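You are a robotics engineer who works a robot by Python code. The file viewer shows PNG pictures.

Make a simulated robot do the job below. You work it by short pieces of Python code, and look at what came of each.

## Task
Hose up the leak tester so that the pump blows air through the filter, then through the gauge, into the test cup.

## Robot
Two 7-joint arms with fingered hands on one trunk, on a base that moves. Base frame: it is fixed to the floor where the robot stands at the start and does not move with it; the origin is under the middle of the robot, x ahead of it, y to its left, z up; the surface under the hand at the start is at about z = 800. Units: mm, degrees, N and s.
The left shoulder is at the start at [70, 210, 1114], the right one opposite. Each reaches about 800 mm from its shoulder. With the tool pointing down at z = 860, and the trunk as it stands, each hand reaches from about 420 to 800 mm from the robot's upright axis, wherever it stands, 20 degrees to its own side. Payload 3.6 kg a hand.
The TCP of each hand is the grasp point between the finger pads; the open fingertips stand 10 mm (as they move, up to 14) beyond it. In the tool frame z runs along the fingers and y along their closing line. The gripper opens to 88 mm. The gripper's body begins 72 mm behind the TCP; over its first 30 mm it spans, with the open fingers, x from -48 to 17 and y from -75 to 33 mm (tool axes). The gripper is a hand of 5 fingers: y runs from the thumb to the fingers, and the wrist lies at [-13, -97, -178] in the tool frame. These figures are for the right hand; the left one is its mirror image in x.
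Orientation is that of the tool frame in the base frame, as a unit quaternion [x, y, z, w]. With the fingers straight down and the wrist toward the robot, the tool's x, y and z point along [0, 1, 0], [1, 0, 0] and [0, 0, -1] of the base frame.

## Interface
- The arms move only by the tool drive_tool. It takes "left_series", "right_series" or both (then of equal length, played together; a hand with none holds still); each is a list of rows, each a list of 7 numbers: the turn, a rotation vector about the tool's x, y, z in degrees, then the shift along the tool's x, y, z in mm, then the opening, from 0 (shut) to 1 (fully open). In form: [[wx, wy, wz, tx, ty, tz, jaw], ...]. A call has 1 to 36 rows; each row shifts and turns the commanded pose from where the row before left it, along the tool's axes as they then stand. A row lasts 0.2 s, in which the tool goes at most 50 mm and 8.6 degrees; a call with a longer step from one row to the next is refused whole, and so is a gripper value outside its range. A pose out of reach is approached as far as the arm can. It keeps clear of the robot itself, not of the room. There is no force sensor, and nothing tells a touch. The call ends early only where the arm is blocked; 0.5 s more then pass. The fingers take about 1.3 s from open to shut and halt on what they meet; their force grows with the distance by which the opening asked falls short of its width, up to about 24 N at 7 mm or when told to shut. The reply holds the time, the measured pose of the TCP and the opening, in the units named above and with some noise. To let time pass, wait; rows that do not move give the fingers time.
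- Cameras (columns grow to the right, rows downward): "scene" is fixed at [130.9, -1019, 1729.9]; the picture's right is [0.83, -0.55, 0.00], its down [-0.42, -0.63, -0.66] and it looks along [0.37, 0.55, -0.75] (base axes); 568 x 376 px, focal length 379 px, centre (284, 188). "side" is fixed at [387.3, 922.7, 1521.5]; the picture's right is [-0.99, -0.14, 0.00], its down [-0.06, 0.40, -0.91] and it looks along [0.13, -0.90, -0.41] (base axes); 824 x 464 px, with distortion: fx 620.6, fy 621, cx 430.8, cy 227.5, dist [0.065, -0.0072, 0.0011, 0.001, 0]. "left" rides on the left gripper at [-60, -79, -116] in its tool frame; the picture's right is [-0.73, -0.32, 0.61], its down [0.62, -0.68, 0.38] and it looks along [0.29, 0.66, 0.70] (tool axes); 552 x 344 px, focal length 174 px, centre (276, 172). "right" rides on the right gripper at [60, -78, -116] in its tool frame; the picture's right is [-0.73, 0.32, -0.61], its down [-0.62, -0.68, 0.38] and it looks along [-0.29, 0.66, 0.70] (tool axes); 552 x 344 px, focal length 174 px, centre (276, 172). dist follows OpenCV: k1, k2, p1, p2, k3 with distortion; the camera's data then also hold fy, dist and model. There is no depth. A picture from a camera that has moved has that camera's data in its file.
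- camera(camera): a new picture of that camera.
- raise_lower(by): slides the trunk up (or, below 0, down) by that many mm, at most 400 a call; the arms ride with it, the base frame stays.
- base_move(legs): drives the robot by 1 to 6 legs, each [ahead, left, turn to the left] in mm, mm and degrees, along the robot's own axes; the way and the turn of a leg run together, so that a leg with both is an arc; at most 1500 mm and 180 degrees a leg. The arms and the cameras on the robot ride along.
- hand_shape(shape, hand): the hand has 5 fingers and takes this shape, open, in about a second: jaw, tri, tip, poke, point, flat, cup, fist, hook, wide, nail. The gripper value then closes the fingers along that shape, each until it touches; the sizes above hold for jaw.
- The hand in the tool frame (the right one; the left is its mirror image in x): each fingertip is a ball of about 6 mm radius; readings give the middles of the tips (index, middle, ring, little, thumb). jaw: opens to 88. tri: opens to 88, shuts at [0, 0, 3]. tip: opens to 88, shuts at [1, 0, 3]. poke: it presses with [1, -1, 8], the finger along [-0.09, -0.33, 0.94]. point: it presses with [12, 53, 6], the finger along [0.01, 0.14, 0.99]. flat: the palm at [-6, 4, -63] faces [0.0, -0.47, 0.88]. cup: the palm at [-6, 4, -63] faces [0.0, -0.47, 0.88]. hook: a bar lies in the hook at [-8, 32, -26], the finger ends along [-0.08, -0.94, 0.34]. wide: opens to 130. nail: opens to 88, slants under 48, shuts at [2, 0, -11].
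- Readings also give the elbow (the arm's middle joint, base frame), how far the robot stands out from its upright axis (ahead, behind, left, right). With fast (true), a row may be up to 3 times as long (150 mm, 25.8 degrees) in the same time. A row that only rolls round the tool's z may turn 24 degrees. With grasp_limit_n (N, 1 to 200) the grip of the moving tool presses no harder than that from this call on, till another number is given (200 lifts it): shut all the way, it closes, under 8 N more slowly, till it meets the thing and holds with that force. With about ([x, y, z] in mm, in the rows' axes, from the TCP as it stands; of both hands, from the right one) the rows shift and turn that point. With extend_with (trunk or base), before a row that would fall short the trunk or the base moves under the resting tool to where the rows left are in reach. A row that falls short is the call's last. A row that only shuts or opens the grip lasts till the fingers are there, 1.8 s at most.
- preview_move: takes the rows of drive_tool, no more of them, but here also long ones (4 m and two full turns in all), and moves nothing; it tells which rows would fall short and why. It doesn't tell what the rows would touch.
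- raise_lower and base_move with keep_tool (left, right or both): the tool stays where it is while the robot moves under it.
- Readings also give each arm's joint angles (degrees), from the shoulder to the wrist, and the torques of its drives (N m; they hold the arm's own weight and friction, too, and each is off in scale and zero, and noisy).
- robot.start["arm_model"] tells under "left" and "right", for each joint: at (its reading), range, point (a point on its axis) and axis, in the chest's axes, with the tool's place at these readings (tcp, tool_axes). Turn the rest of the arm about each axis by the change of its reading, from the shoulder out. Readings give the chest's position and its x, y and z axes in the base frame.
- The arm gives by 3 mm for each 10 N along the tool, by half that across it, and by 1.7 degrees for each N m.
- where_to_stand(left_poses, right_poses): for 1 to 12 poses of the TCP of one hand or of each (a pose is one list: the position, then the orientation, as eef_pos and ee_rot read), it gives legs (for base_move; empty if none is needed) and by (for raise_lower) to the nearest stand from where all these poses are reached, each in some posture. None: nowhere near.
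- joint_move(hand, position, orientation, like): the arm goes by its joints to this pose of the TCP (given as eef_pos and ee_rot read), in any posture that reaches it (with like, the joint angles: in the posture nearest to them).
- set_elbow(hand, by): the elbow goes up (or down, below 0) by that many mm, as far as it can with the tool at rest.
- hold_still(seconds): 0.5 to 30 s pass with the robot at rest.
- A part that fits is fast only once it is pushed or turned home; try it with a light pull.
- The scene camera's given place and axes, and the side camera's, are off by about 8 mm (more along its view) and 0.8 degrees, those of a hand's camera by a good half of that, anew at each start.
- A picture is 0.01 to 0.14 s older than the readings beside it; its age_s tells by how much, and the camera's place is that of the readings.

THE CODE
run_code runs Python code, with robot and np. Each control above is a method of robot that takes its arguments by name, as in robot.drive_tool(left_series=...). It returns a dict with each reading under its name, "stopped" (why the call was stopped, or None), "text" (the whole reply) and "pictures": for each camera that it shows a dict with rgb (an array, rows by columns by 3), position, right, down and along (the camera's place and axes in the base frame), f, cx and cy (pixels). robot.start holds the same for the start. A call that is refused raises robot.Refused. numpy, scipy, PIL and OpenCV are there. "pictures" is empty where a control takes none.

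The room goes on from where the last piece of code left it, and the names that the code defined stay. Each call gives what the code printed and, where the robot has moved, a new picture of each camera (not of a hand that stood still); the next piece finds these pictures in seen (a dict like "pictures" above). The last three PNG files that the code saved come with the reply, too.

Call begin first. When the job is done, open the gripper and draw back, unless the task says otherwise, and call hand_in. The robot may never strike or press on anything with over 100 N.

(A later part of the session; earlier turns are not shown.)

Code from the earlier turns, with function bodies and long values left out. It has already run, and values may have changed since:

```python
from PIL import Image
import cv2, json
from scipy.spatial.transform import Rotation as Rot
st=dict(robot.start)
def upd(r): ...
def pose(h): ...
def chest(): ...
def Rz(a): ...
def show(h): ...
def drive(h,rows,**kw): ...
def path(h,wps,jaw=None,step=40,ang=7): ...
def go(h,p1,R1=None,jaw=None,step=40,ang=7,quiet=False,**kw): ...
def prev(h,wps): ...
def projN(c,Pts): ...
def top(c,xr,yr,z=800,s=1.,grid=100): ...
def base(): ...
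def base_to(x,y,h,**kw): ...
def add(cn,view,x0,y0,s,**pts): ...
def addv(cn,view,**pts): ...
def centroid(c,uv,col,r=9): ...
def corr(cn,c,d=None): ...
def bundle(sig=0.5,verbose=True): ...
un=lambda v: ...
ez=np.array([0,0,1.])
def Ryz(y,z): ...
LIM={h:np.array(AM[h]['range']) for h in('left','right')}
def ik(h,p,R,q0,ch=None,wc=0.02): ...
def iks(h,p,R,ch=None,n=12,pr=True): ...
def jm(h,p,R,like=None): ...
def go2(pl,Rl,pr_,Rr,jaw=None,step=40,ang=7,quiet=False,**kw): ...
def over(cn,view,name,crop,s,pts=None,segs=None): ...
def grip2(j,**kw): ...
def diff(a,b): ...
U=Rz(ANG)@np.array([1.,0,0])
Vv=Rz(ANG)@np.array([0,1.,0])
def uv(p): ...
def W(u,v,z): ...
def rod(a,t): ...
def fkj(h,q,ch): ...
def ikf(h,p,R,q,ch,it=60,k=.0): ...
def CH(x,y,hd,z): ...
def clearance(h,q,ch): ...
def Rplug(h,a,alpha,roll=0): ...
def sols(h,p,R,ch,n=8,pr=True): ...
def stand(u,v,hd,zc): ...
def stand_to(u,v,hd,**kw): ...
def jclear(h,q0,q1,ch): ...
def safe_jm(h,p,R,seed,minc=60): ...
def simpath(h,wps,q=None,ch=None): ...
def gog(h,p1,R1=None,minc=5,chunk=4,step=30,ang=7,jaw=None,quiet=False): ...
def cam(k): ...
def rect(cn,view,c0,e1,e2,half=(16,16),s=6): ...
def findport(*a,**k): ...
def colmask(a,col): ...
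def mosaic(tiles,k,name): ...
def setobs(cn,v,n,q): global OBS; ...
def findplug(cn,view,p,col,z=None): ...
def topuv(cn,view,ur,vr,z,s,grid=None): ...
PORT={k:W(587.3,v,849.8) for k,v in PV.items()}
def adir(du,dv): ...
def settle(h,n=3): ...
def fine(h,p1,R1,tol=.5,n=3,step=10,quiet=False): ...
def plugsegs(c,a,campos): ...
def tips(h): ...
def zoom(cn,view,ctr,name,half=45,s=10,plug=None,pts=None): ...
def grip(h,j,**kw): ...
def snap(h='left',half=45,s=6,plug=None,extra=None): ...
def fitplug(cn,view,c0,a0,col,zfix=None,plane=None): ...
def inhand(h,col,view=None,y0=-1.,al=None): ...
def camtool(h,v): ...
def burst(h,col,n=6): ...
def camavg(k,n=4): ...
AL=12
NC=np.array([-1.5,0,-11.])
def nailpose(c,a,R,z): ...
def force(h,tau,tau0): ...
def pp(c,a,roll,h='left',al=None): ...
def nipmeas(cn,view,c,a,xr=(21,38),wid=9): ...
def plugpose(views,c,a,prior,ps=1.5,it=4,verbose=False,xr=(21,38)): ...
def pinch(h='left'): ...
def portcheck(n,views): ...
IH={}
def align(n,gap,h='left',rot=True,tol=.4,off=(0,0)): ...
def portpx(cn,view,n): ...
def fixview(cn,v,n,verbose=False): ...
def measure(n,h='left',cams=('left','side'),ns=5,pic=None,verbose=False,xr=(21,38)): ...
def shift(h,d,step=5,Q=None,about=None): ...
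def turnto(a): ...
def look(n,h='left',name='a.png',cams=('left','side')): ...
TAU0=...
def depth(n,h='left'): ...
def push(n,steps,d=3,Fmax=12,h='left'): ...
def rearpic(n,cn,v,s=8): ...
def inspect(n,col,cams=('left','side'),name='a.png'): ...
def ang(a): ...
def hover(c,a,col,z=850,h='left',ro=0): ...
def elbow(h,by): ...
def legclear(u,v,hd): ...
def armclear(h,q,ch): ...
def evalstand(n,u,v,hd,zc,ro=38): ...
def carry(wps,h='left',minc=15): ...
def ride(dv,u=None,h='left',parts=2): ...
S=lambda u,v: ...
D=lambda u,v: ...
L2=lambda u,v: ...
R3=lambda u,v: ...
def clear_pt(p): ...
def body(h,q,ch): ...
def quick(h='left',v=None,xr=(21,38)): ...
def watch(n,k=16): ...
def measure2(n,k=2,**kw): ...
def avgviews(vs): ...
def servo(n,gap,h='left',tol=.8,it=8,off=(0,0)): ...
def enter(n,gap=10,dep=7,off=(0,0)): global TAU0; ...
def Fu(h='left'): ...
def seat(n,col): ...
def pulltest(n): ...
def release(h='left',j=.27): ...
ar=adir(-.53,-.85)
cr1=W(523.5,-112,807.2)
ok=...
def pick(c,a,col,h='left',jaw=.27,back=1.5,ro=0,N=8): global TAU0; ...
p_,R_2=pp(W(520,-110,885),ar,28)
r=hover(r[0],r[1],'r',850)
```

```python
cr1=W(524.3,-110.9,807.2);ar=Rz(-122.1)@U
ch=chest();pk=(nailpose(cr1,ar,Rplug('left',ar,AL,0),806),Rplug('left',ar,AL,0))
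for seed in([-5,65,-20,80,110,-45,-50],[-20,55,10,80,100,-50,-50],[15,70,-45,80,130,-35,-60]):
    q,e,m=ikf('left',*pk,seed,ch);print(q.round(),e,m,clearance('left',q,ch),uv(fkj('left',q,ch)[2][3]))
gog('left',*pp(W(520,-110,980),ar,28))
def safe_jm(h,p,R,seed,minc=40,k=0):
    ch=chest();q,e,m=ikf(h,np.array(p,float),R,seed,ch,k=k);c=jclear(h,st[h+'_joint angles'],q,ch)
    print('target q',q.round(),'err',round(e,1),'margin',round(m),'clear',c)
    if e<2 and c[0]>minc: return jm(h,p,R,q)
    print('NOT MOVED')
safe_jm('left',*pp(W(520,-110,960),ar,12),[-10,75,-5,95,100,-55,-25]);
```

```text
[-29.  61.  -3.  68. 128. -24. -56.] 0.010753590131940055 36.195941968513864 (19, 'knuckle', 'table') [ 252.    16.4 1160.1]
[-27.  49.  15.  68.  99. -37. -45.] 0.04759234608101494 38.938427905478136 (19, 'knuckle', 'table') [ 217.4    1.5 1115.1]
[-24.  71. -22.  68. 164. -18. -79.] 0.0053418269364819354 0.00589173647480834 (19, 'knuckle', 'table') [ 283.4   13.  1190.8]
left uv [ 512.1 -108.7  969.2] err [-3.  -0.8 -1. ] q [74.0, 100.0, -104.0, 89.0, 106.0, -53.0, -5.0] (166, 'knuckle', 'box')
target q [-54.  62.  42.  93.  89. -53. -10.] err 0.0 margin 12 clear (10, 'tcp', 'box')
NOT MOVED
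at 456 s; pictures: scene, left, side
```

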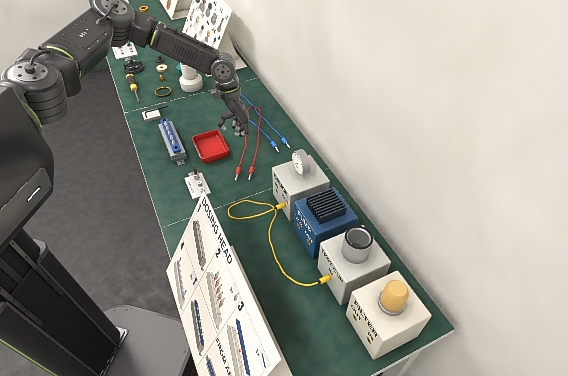

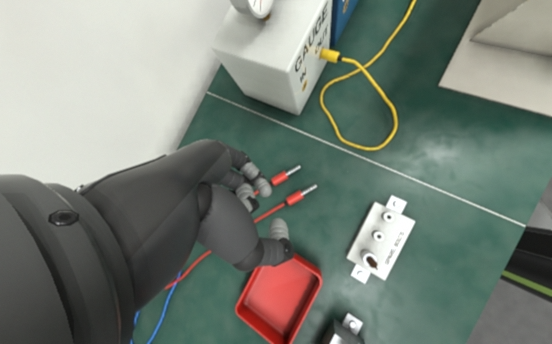

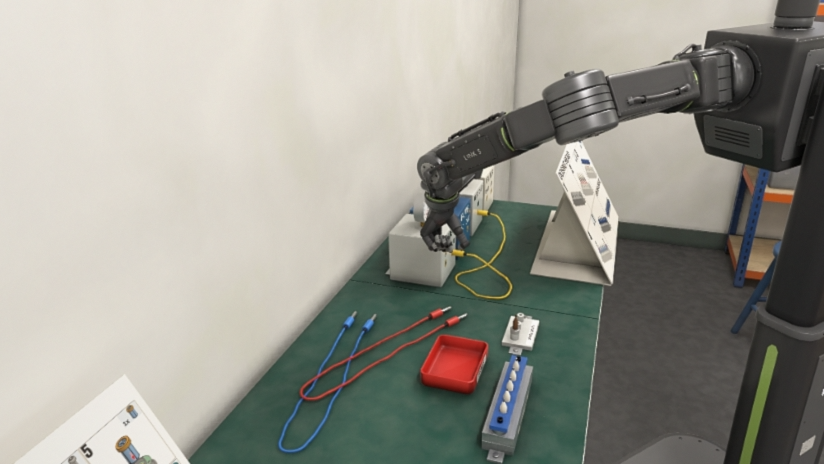

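```python
def ik3(h,p,R,q,q3,ch):
    q=np.array(q,float);q[2]=q3;idx=[0,1,3,4,5,6]
    for i in range(60):
        p1,R1,pts,axs=fkj(h,q,ch);e=np.concatenate([p-p1,200*cv2.Rodrigues(R@R1.T)[0].ravel()])
        if np.linalg.norm(e)<.05: break
        J=(np.vstack([np.cross(axs,p1-pts).T,200*axs.T])*np.pi/180)[:,idx];dq=np.linalg.solve(J.T@J+.005*np.eye(6),J.T@e);q[idx]+=dq*min(1,10/np.abs(dq).max())
    L=LIM[h];return q,np.linalg.norm(e),min((q-L[:,0]).min(),(L[:,1]-q).min())
def swivel(h,q3t,step=22,minc=30):
    p,R=pose(h);q=np.array(st[h+'_joint angles'],float);ch=chest();pm,Rm=fkj(h,q,ch)[:2]
    n=int(np.ceil(abs(q3t-q[2])/step));qs=[q]
    for q3 in np.linspace(q[2],q3t,n+1)[1:]:
        q=qs[-1]
        for t in np.linspace(q[2],q3,5)[1:]: q,e,m=ik3(h,pm,Rm,q,t,ch)
        dev=max(np.linalg.norm(fkj(h,qs[-1]*(1-t)+q*t,ch)[0]-pm) for t in(.25,.5,.75));c=min(clearance(h,qs[-1]*(1-t)+q*t,ch) for t in(.25,.5,.75,1))
        print(' ',q.round(),round(e,1),'margin',round(m),'dev',round(dev),c)
        if e>1 or m<3 or c[0]<minc or dev>25: break
        qs.append(q)
    for q in qs[1:]:
        upd(robot.joint_move(hand=h,position=p.tolist(),orientation=Rot.from_matrix(R).as_quat().tolist(),like=q.tolist()))
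    print('swivelled',np.round(st[h+'_joint angles']),uv(np.array(st[h+'_elbow'])),uv(pose(h)[0]))
gog('left',*pp(W(500,-90,920),ar,28))
swivel('left',5)
```

```text
left uv [498.5 -87.5 912.4] err [3.3 0.4 2.2] q [70.0, 96.0, -112.0, 84.0, 115.0, -41.0, -14.0] (124, 'knuckle', 'table')
  [ 47.  96. -93.  84. 119. -38. -16.] 0.0 margin 43 dev 1 (124, 'knuckle', 'table')
  [ 25.  96. -73.  84. 124. -36. -18.] 0.0 margin 40 dev 1 (124, 'knuckle', 'table')
  [  1.  98. -54.  84. 130. -34. -21.] 0.0 margin 34 dev 1 (124, 'knuckle', 'table')
  [-27. 103. -34.  84. 148. -29. -33.] 0.0 margin 16 dev 5 (124, 'knuckle', 'table')
  [-49. 104. -15.  78. 152. -31. -34.] 19.5 margin 12 dev 13 (110, 'knuckle', 'table')
swivelled [ 27.  93. -76.  81. 124. -36. -19.] [ 325.4    4.  1320.5] [497.5 -88.7 911.5]
at 464 s; pictures: scene, left, side
```

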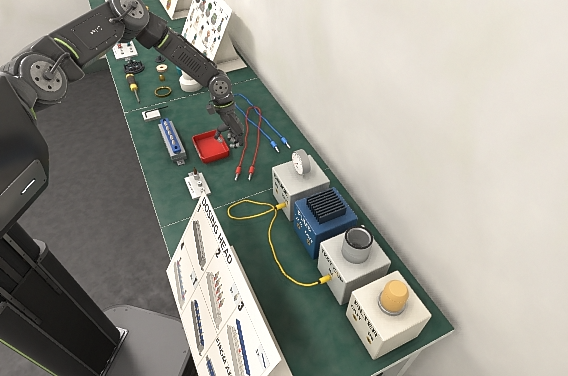

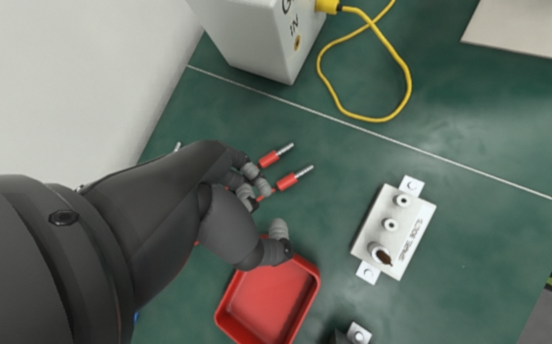

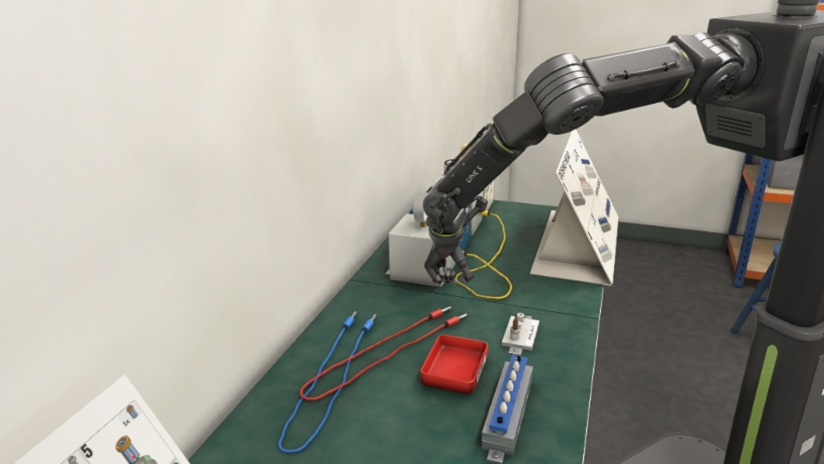

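```python
for s_ in[(-50,-180,-25),(-50,-120,-20),(-50,-250,-20)]:
    ch=stand(*s_,1304)
    for q3 in(-70,-45,-20):
        q,e,m=ik3('left',*pk,ikf('left',*pk,[20,55,q3,75,110,-40,-45],ch)[0],q3,ch);print(s_,q.round(),round(e,1),round(m))
stand_to(-50,-200,-20,keep_tool='left');show('left')
elbow('left',-120)
```

```text
(-50, -180, -25) [ 32.  55. -70.  79.  55. -17.  30.] 0.0 64
(-50, -180, -25) [ 17.  49. -45.  79.  57. -27.  13.] 0.0 54
(-50, -180, -25) [  7.  38. -20.  79.  53. -39.  -2.] 0.0 42
(-50, -120, -20) [ 37.  41. -70.  73.  49. -25.  31.] 0.0 56
(-50, -120, -20) [ 24.  34. -45.  73.  47. -35.  14.] 0.0 46
(-50, -120, -20) [ 15.  22. -20.  73.  40. -45.  -4.] 0.0 36
(-50, -250, -20) [ 33.  56. -70.  74.  83. -17.  -3.] 0.0 64
(-50, -250, -20) [ 19.  50. -45.  74.  75. -27.  -8.] 0.0 54
(-50, -250, -20) [  9.  39. -20.  74.  64. -40. -17.] 0.0 41
base [ -80.9 -194.5  -29.5] None
stand [ -50.  -204.6    0. ] -20.6
left p [ 478.7 -164.8  912.2] x [0.57, 0.8, -0.18] z [-0.47, 0.15, -0.87] open 24.3 q [46.7, 55.6, -67.9, 84.3, 75.2, -61.3, 18.8] elbow [329.8, 92.7, 1207.1] stop None
elbow [ 272.3  114.7 1126.5] [24.0, 42.0, -28.0, 84.0, 56.0, -80.0, 10.0] (127, 'knuckle', 'table')
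at 472 s; pictures: scene, right, side
```

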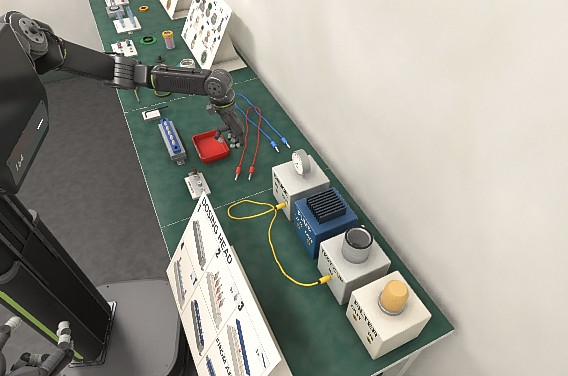

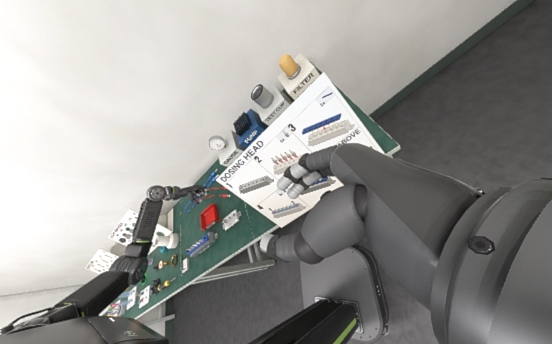

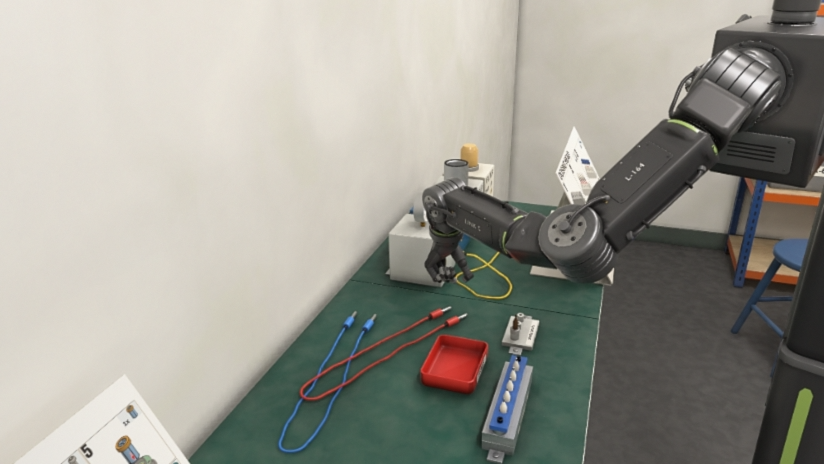

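```python
r=hover(cr1,ar,'r',855)
if r: print(pick(*r,'r',N=12))
```

```text
left uv [ 524.2 -111.8  844.6] err [ 0.4 -0.2  0.7] q [12.0, 42.0, -26.0, 83.0, 55.0, -42.0, 0.0] (70, 'knuckle', 'table')
plug [ 523.7 -109.5  807.2] -122.0 len 21.25
left at [ 523.4 -109.7  799.6] err [-0.6 -0.8 -0.3] 0.18 it 2 q [12.0, 39.0, -28.0, 76.0, 57.0, -37.0, -5.0] (25, 'knuckle', 'table')
  down [ 525.3 -110.   808.5] [-0.  -0.2 -0.2]
  down [ 524.4 -109.5  806.7] [ 0.2 -0.8 -1.3]
  down [ 524.2 -109.6  806.5] [ 0.3 -1.3 -3.5]
8.9 [[-4.4, 8.6, -11.0], [-2.5, -11.1, -11.5]]
True
at 489 s; pictures: scene, left, side, a.png
```

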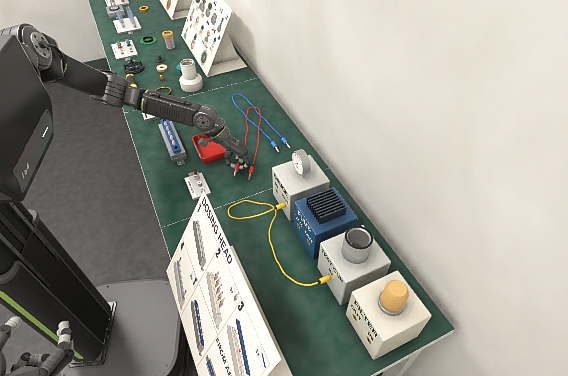

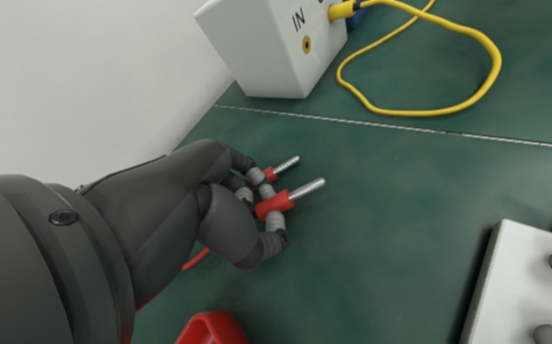

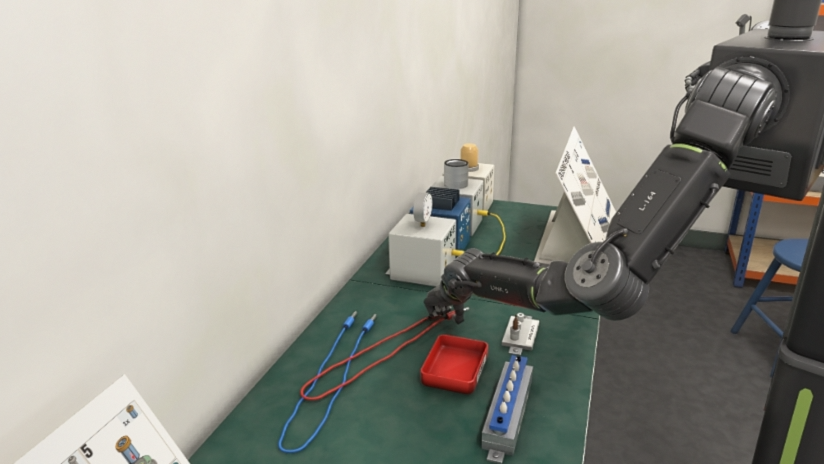

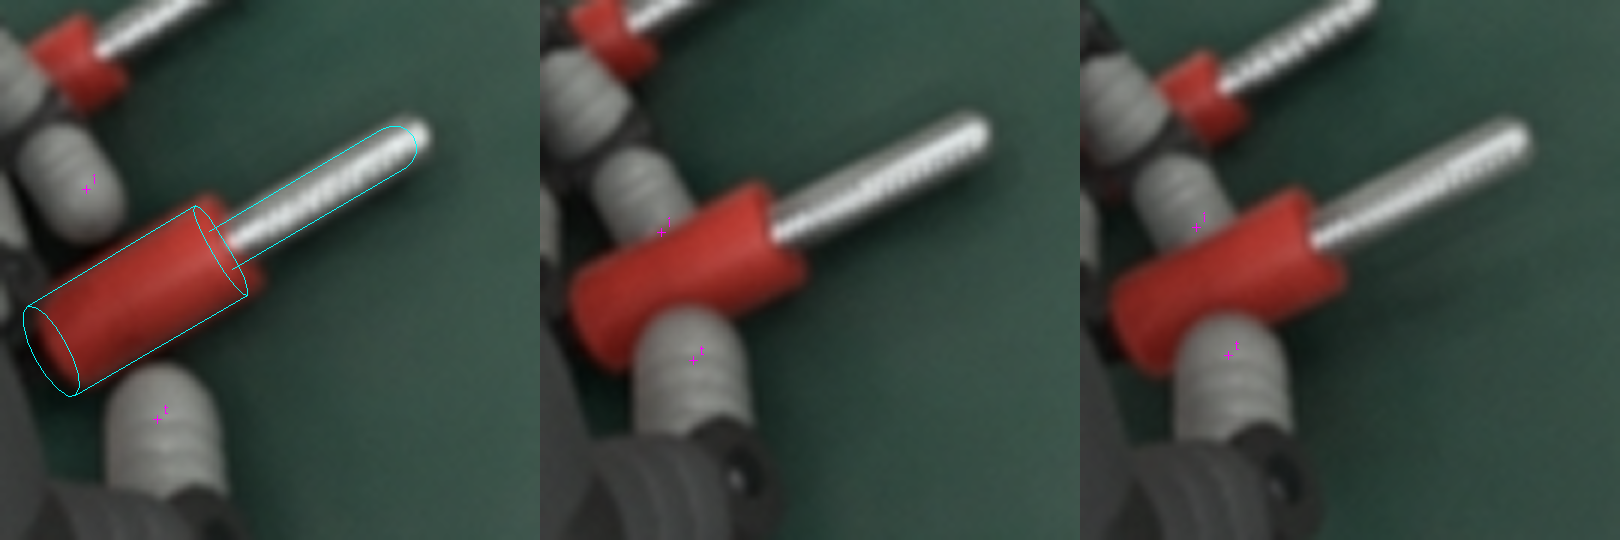

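```python
def to_stance(a0,u0=505,v0=-150,z=895):
    ok=carry([(W(u0,v0+20,865),a0,15)])
    if not ok: return False
    elbow('left',80)
    ok=carry([(W(u0,v0,z),Rz(max(ang(a0),-100))@U,38)])
    if not ok: return False
    stand_to(-100,v0-285,-40,keep_tool='left');print(np.round(st['left_joint angles']),uv(np.array(st['left_elbow'])),st['chest position'])
    return carry([(W(u0+5,v0-5,z),Rz(-50)@U,38),(W(520,v0-10,z),Rz(-5)@U,38)])
print(to_stance(r[1]));print(uv(np.array(st['left_elbow'])))
Image.fromarray(snap()).save('a.png')
```

```text
left uv [ 503.3 -129.7  853.5] err [ 1.2 -0.5 -0.8] q [20.0, 40.0, -30.0, 86.0, 52.0, -62.0, 11.0] (73, 'knuckle', 'table')
open 8.6 [[-4.4, 8.6, -11.0], [-3.3, -12.0, -12.0]]
elbow [ 307.1  137.  1165. ] [42.0, 54.0, -71.0, 86.0, 65.0, -44.0, 25.0] (73, 'knuckle', 'table')
left uv [ 495.8 -149.8  886.3] err [-2.4 -0.2  0. ] q [52.0, 46.0, -71.0, 78.0, 74.0, -69.0, 46.0] (95, 'knuckle', 'table')
open 8.5 [[-4.4, 8.6, -11.0], [-2.3, -10.7, -11.6]]
base [-162.2 -412.1  -48.2] None
stand [ -96.9 -432.1    0. ] -39.4
[ 18.  86. -62.  64. 122. -50.  -2.] [ 301.3  -98.6 1267.5] [-162.7, -415.0, 1307.6]
left uv [ 506.2 -160.7  885.4] err [ 0.9 -0.7 -0.9] q [13.0, 92.0, -66.0, 75.0, 124.0, -34.0, 50.0] (92, 'knuckle', 'table')
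left uv [ 519.2 -167.3  885.7] err [-1.  -0.4 -0.6] q [8.0, 95.0, -62.0, 85.0, 99.0, -28.0, 121.0] (93, 'knuckle', 'table')
open 8.5 [[-4.4, 8.6, -11.0], [-3.2, -11.1, -12.2]]
True
[ 292.2  -84.9 1310. ]
at 511 s; pictures: scene, right, left, side, a.png
```

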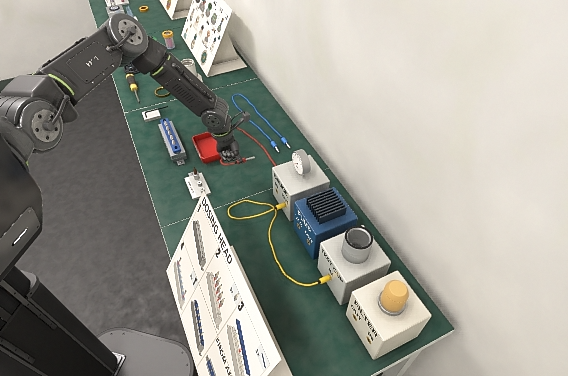

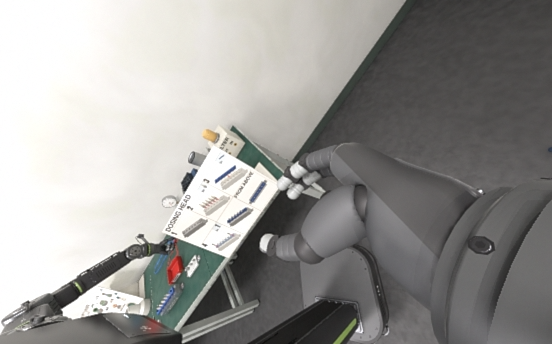

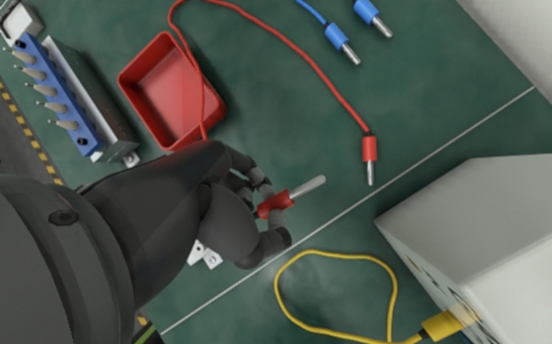

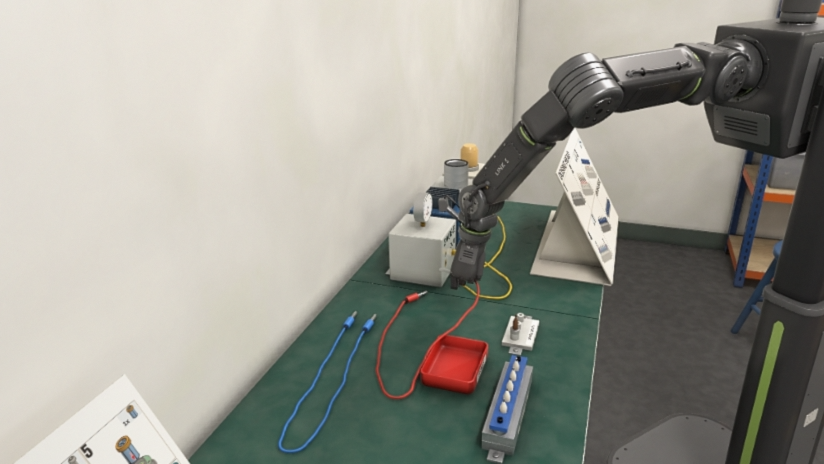

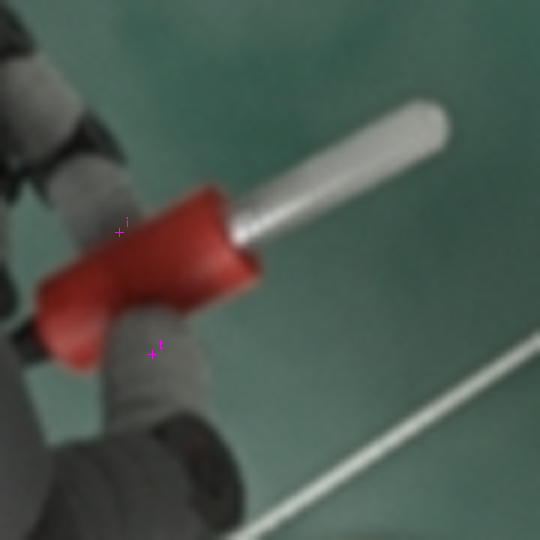

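```python
T=[]
for i in range(3):
    if not ride(-110,-103,parts=1): break
    T.append(cv2.resize(cam('side')['rgb'][190:464,260:630],None,fx=1.5,fy=1.5,interpolation=cv2.INTER_CUBIC))
mosaic(T,3,'a.png')
```

```text
ride clear (79, 'palm', 'box') leg 157
base [-184.5 -523.9  -48.5] None
[ 515.9 -281.   886.8] 8.6
ride clear (59, 'fore', 'card') leg 84
base [-202.2 -629.5  -48.7] None
[ 515.1 -390.1  886. ] 8.6
ride clear (50, 'fore', 'card') leg 26
base [-220.8 -738.4  -48.3] None
[ 516.  -499.8  886.3] 8.6
at 517 s; pictures: scene, right, left, side, a.png
```

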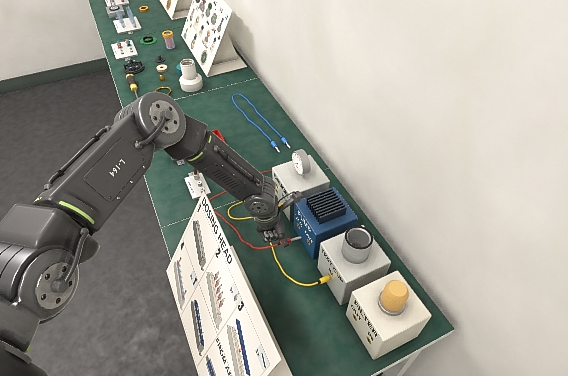

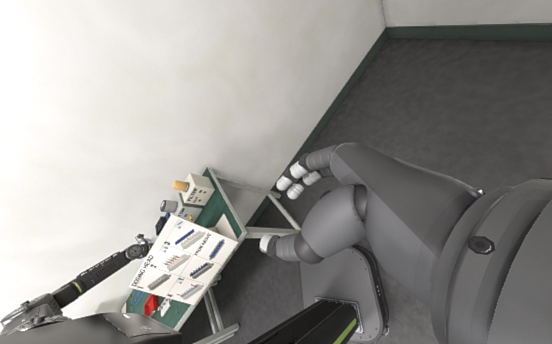

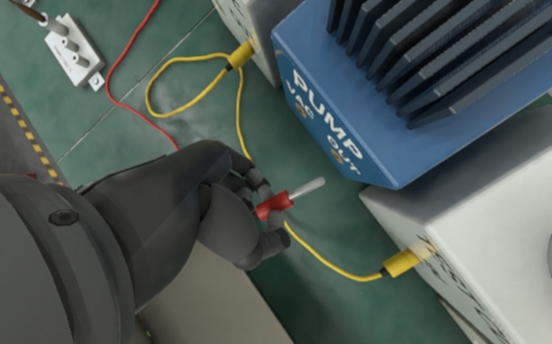

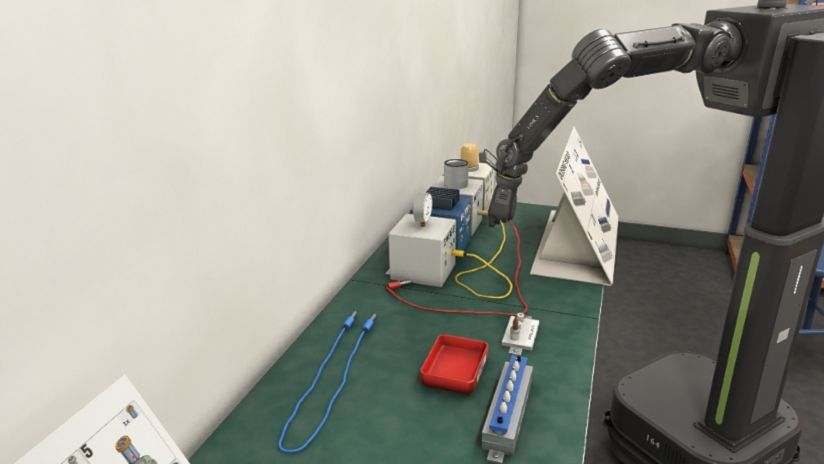

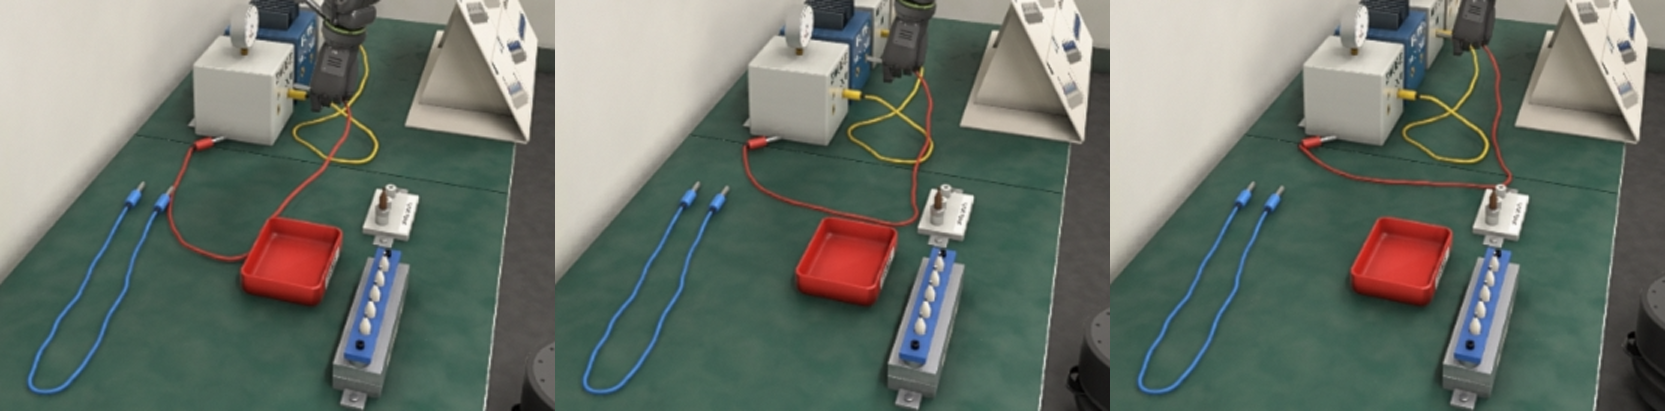

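```python
T=[]
for i in range(3):
    if not ride(-97,-103,parts=1): break
    T.append(cv2.resize(cam('side')['rgb'][170:444,260:630],None,fx=1.5,fy=1.5,interpolation=cv2.INTER_CUBIC))
mosaic(T,3,'a.png')
```

```text
ride clear (51, 'fore', 'card') leg 21
base [-232.2 -833.8  -48.5] None
[ 516.7 -597.5  887.8] 8.6
ride clear (50, 'fore', 'card') leg 19
base [-249.4 -932.   -48.3] None
[ 515.4 -696.8  886.7] 8.6
ride clear (50, 'fore', 'card') leg 61
base [ -258.5 -1025.1   -48.6] None
[ 514.3 -793.9  887. ] 8.6
at 522 s; pictures: scene, right, left, side, a.png
```

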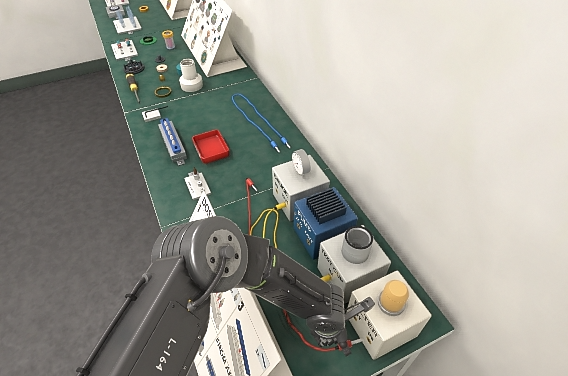

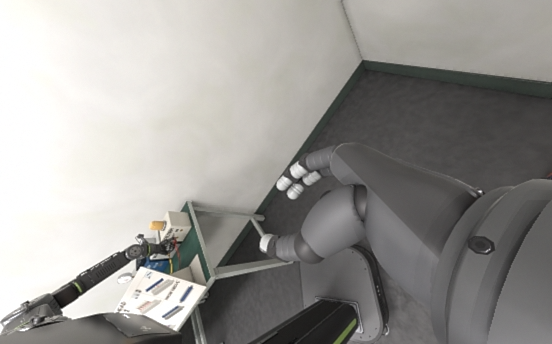

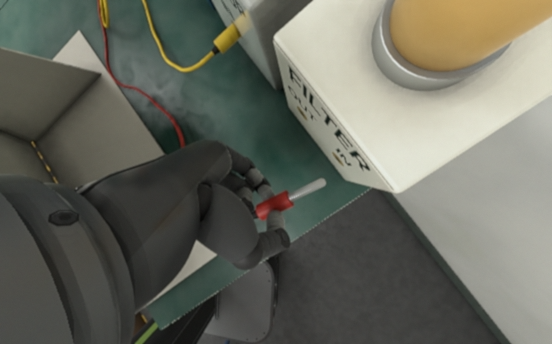

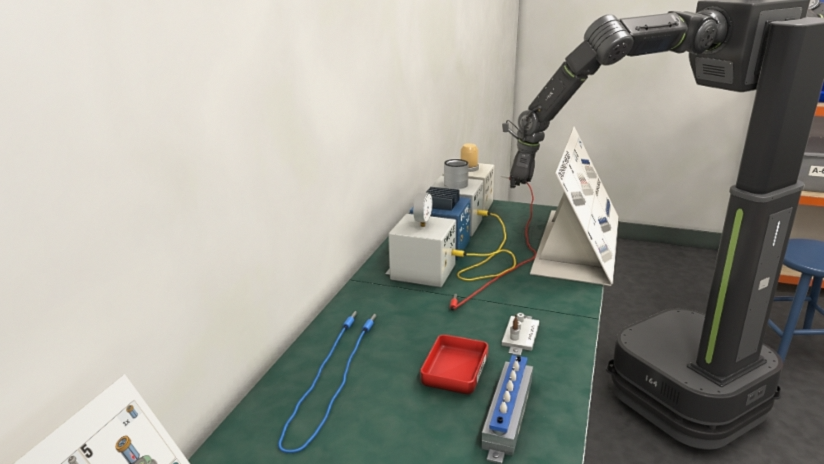

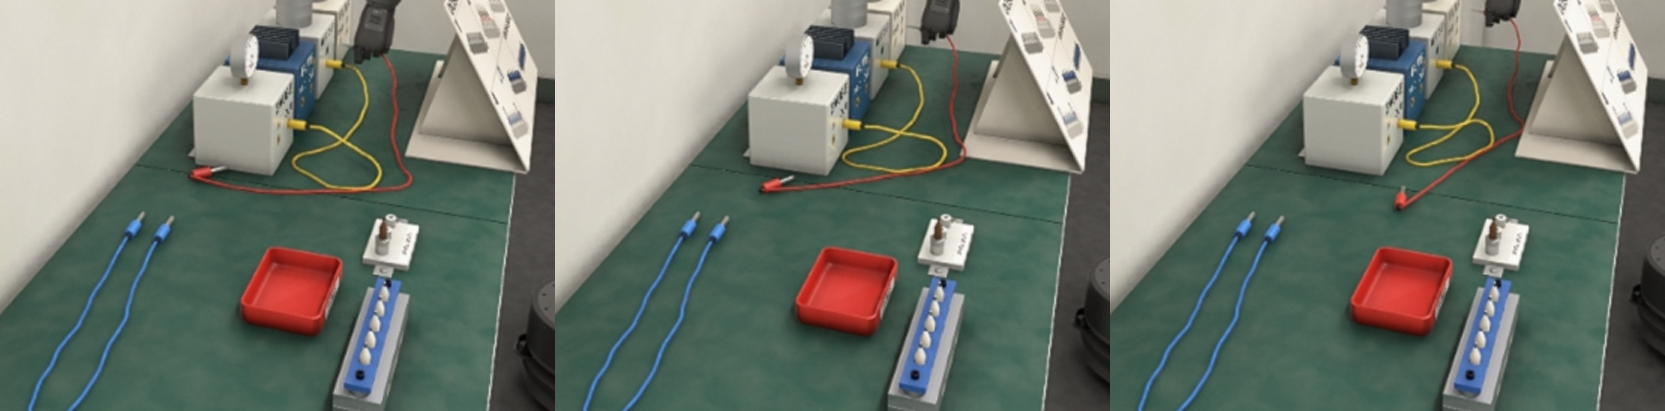

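```python
stand_to(-70,-1075,-40,keep_tool='left');print(np.round(st['left_joint angles']),clearance('left',st['left_joint angles'],chest()))
grip('left',0.,grasp_limit_n=7)
ok=carry([(W(518,-715,880),U,38),(W(518,-712,845),U,38)],minc=10)
for dz in(0,1.3,1.3):
    if dz: shift('left',dz*ez)
    c,a=measure2('fOUT',1,verbose=True,pic='a.png')
```

```text
base [ -241.5 -1054.9   -48.7] None
stand [  -76.3 -1079.5     0. ] -39.8
[  5.  99. -68.  89. 104. -20. 118.] (55, 'fore', 'card')
left uv [ 518.7 -720.9  871.5] err [-0.1  0.9  0.2] q [11.0, 96.0, -80.0, 76.0, 134.0, -19.0, 91.0] (49, 'fore', 'card')
left uv [ 517.7 -720.   837.3] err [-1.1 -1.2  1. ] q [11.0, 90.0, -80.0, 70.0, 137.0, -19.0, 87.0] (29, 'fore', 'card')
open 8.5 [[-3.0, 9.0, -10.8], [-2.4, -12.6, -11.4]]
  port px left [-0.26, -0.73]
  views [('left', 6, np.float64(6.3), True)] cost 0.1
 tip-port [-23.7  16.   -0.9] angles [-0.8  1.8] in hand c [ -5.2  -1.8 -10.7] tip [-48.4  -3.2  -2.2] open 8.5 nv 1
  port px left [-0.34, -0.28]
  views [('left', 6, np.float64(6.2), True)] cost 0.1
 tip-port [-22.6  15.5  -0.6] angles [-0.7  2.4] in hand c [ -5.2  -1.9 -10.7] tip [-48.5  -3.4  -2.6] open 8.5 nv 1
  port px left [1.05, -0.24]
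  views [('left', 6, np.float64(6.2), True)] cost 0.1
 tip-port [-23.4  16.5   1.8] angles [-0.6  2.7] in hand c [ -5.   -1.9 -10.7] tip [-48.2  -3.5  -2.9] open 8.5 nv 1
at 530 s; pictures: scene, right, left, side, a.png
```

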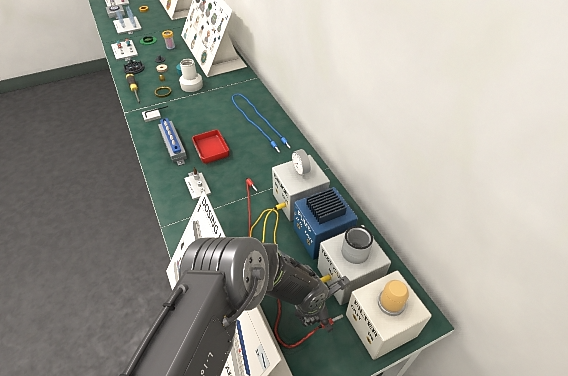

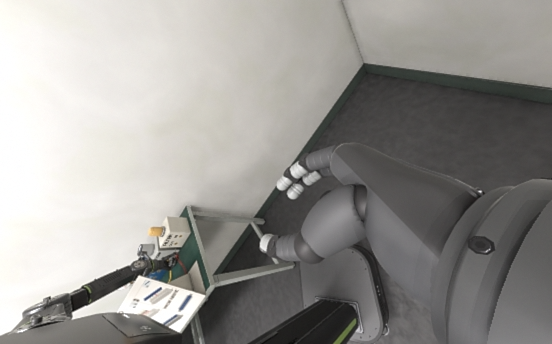

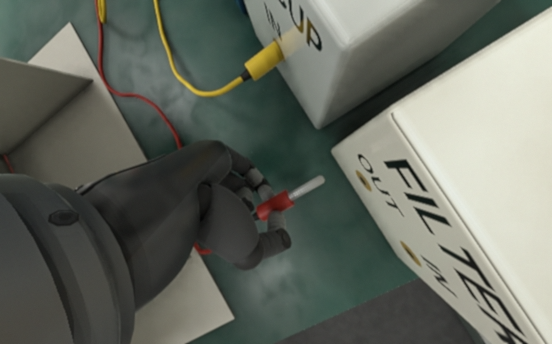

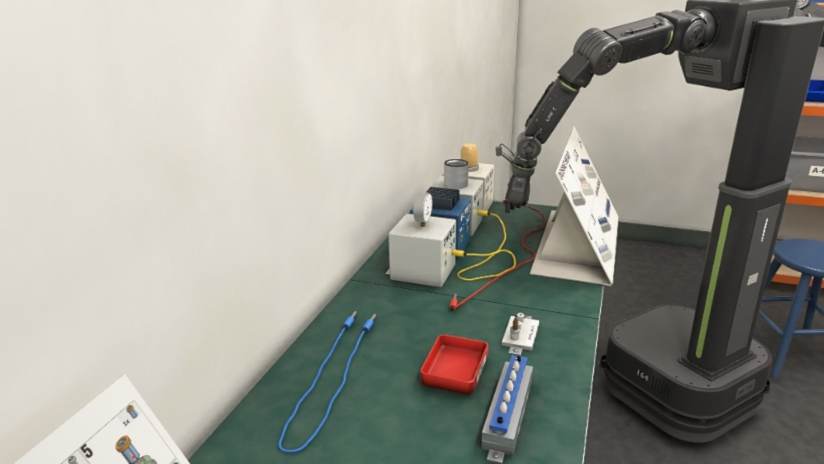

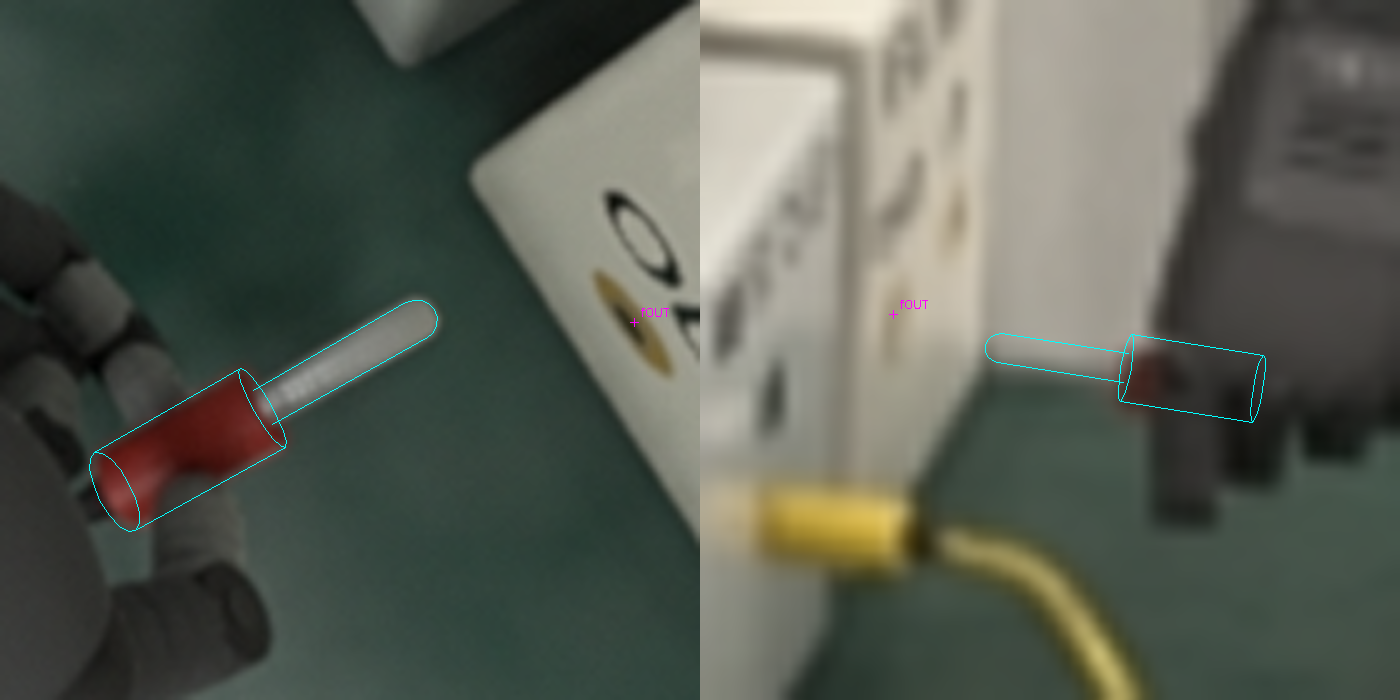

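```python
IH.update(c=np.array([-4.,-2,-11]))
shift('left',-19*ez+4*Vv);print({k:uv(v) for k,v in tips('left').items()},clearance('left',st['left_joint angles'],chest()))
for dz in(0,-1.2,-1.2):
    if dz: shift('left',dz*ez)
    c,a=measure2('fOUT',1,verbose=True,pic='a.png')
```

```text
{'i': array([ 518.5, -702.1,  822.9]), 'm': array([ 500.2, -688.5,  857.3]), 't': array([ 517.7, -718.9,  836.5])} (23, 'fore', 'card')
  port px left [2.53, -0.69]
  views [('left', 6, np.float64(6.2), True), ('side', 6, np.float64(6.2), False)] cost 0.2
 tip-port [-23.7  19.9 -17.2] angles [-1.  2.] in hand c [ -5.2  -1.9 -11.1] tip [-48.3  -3.4  -2.7] open 8.5 nv 2
  port px left [-0.81, -3.09]
  views [('left', 6, np.float64(6.2), True), ('side', 6, np.float64(6.1), True)] cost 2.6
 tip-port [-22.9  19.  -19.3] angles [-1.8  2.4] in hand c [ -5.3  -2.  -11.4] tip [-48.3  -4.2  -2.8] open 8.5 nv 2
  port px left [0.06, -2.09]
  views [('left', 6, np.float64(6.2), True), ('side', 6, np.float64(6.3), True)] cost 1.2
 tip-port [-23.1  18.4 -20.4] angles [-1.8  2.6] in hand c [ -5.2  -1.6 -10.8] tip [-48.4  -4.   -2.4] open 8.5 nv 2
at 534 s; pictures: scene, left, side, a.png
```

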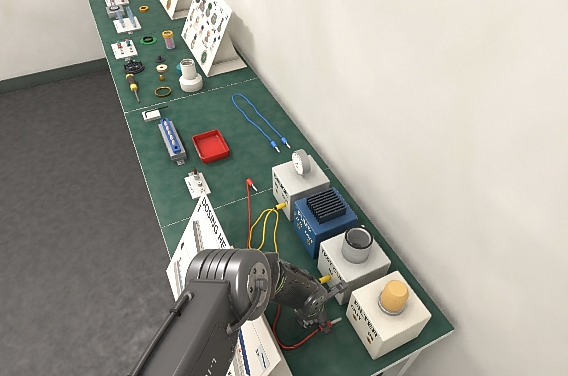

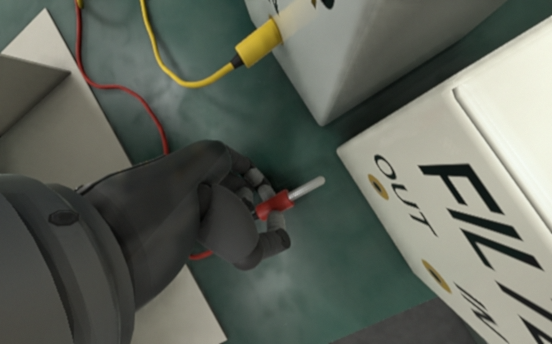

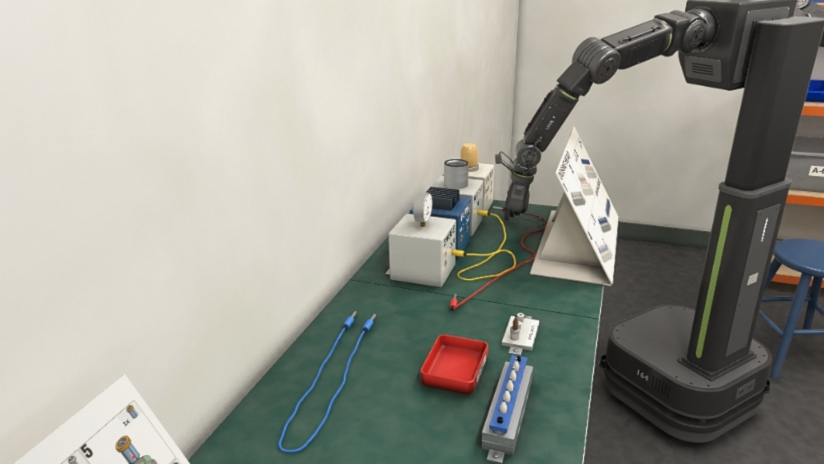

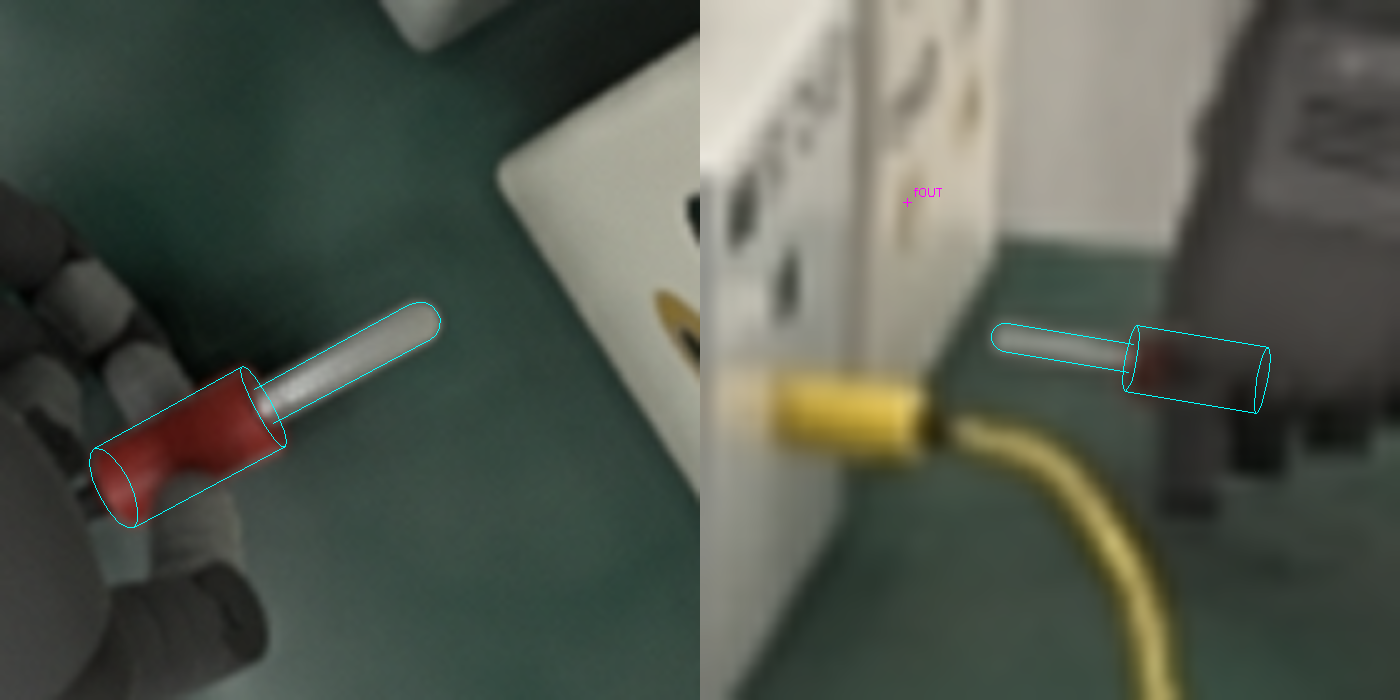

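```python
def bring(n,gap=24,lift=0):
    p,R=pose('left');a=R@IH['a'];R1=turnto(a)@R;p1=PORT[n]-gap*U-R1@(IH['c']+44*IH['a'])
    if lift: gog('left',p+[0,0,lift],R,minc=8,step=15,quiet=True)
    return gog('left',p1,R1,minc=8,step=15,ang=4)
if bring('fIN',24,lift=20): enter('fIN')
```

```text
left uv [ 516.7 -797.6  841.4] err [ 0.5 -1.5  1.7] q [14.0, 90.0, -74.0, 82.0, 96.0, -26.0, 129.0] (38, 'fore', 'card')
  servo [-14.5  -2.6   2.7] est [-14.5  -2.6   2.7] [-2.5  1.9]
  servo [-0.8  0.9  0.7] est [-0.5  0.6  0.4] [-2.6  1.9]
  servo [-0.6  0.5  0.7] est [-0.3  0.3  0.3] [-2.7  2. ]
 rigid tip-port [ 7.8 -0.4 -0.4] open 9.2 [[-2.8, 8.8, -11.0], [-1.7, -11.8, -12.0]] F [ 0.3  0.1 -0.2] q [17.0, 86.0, -72.0, 73.0, 102.0, -31.0, 120.0]
at 540 s; pictures: scene, left, side, a.png
```

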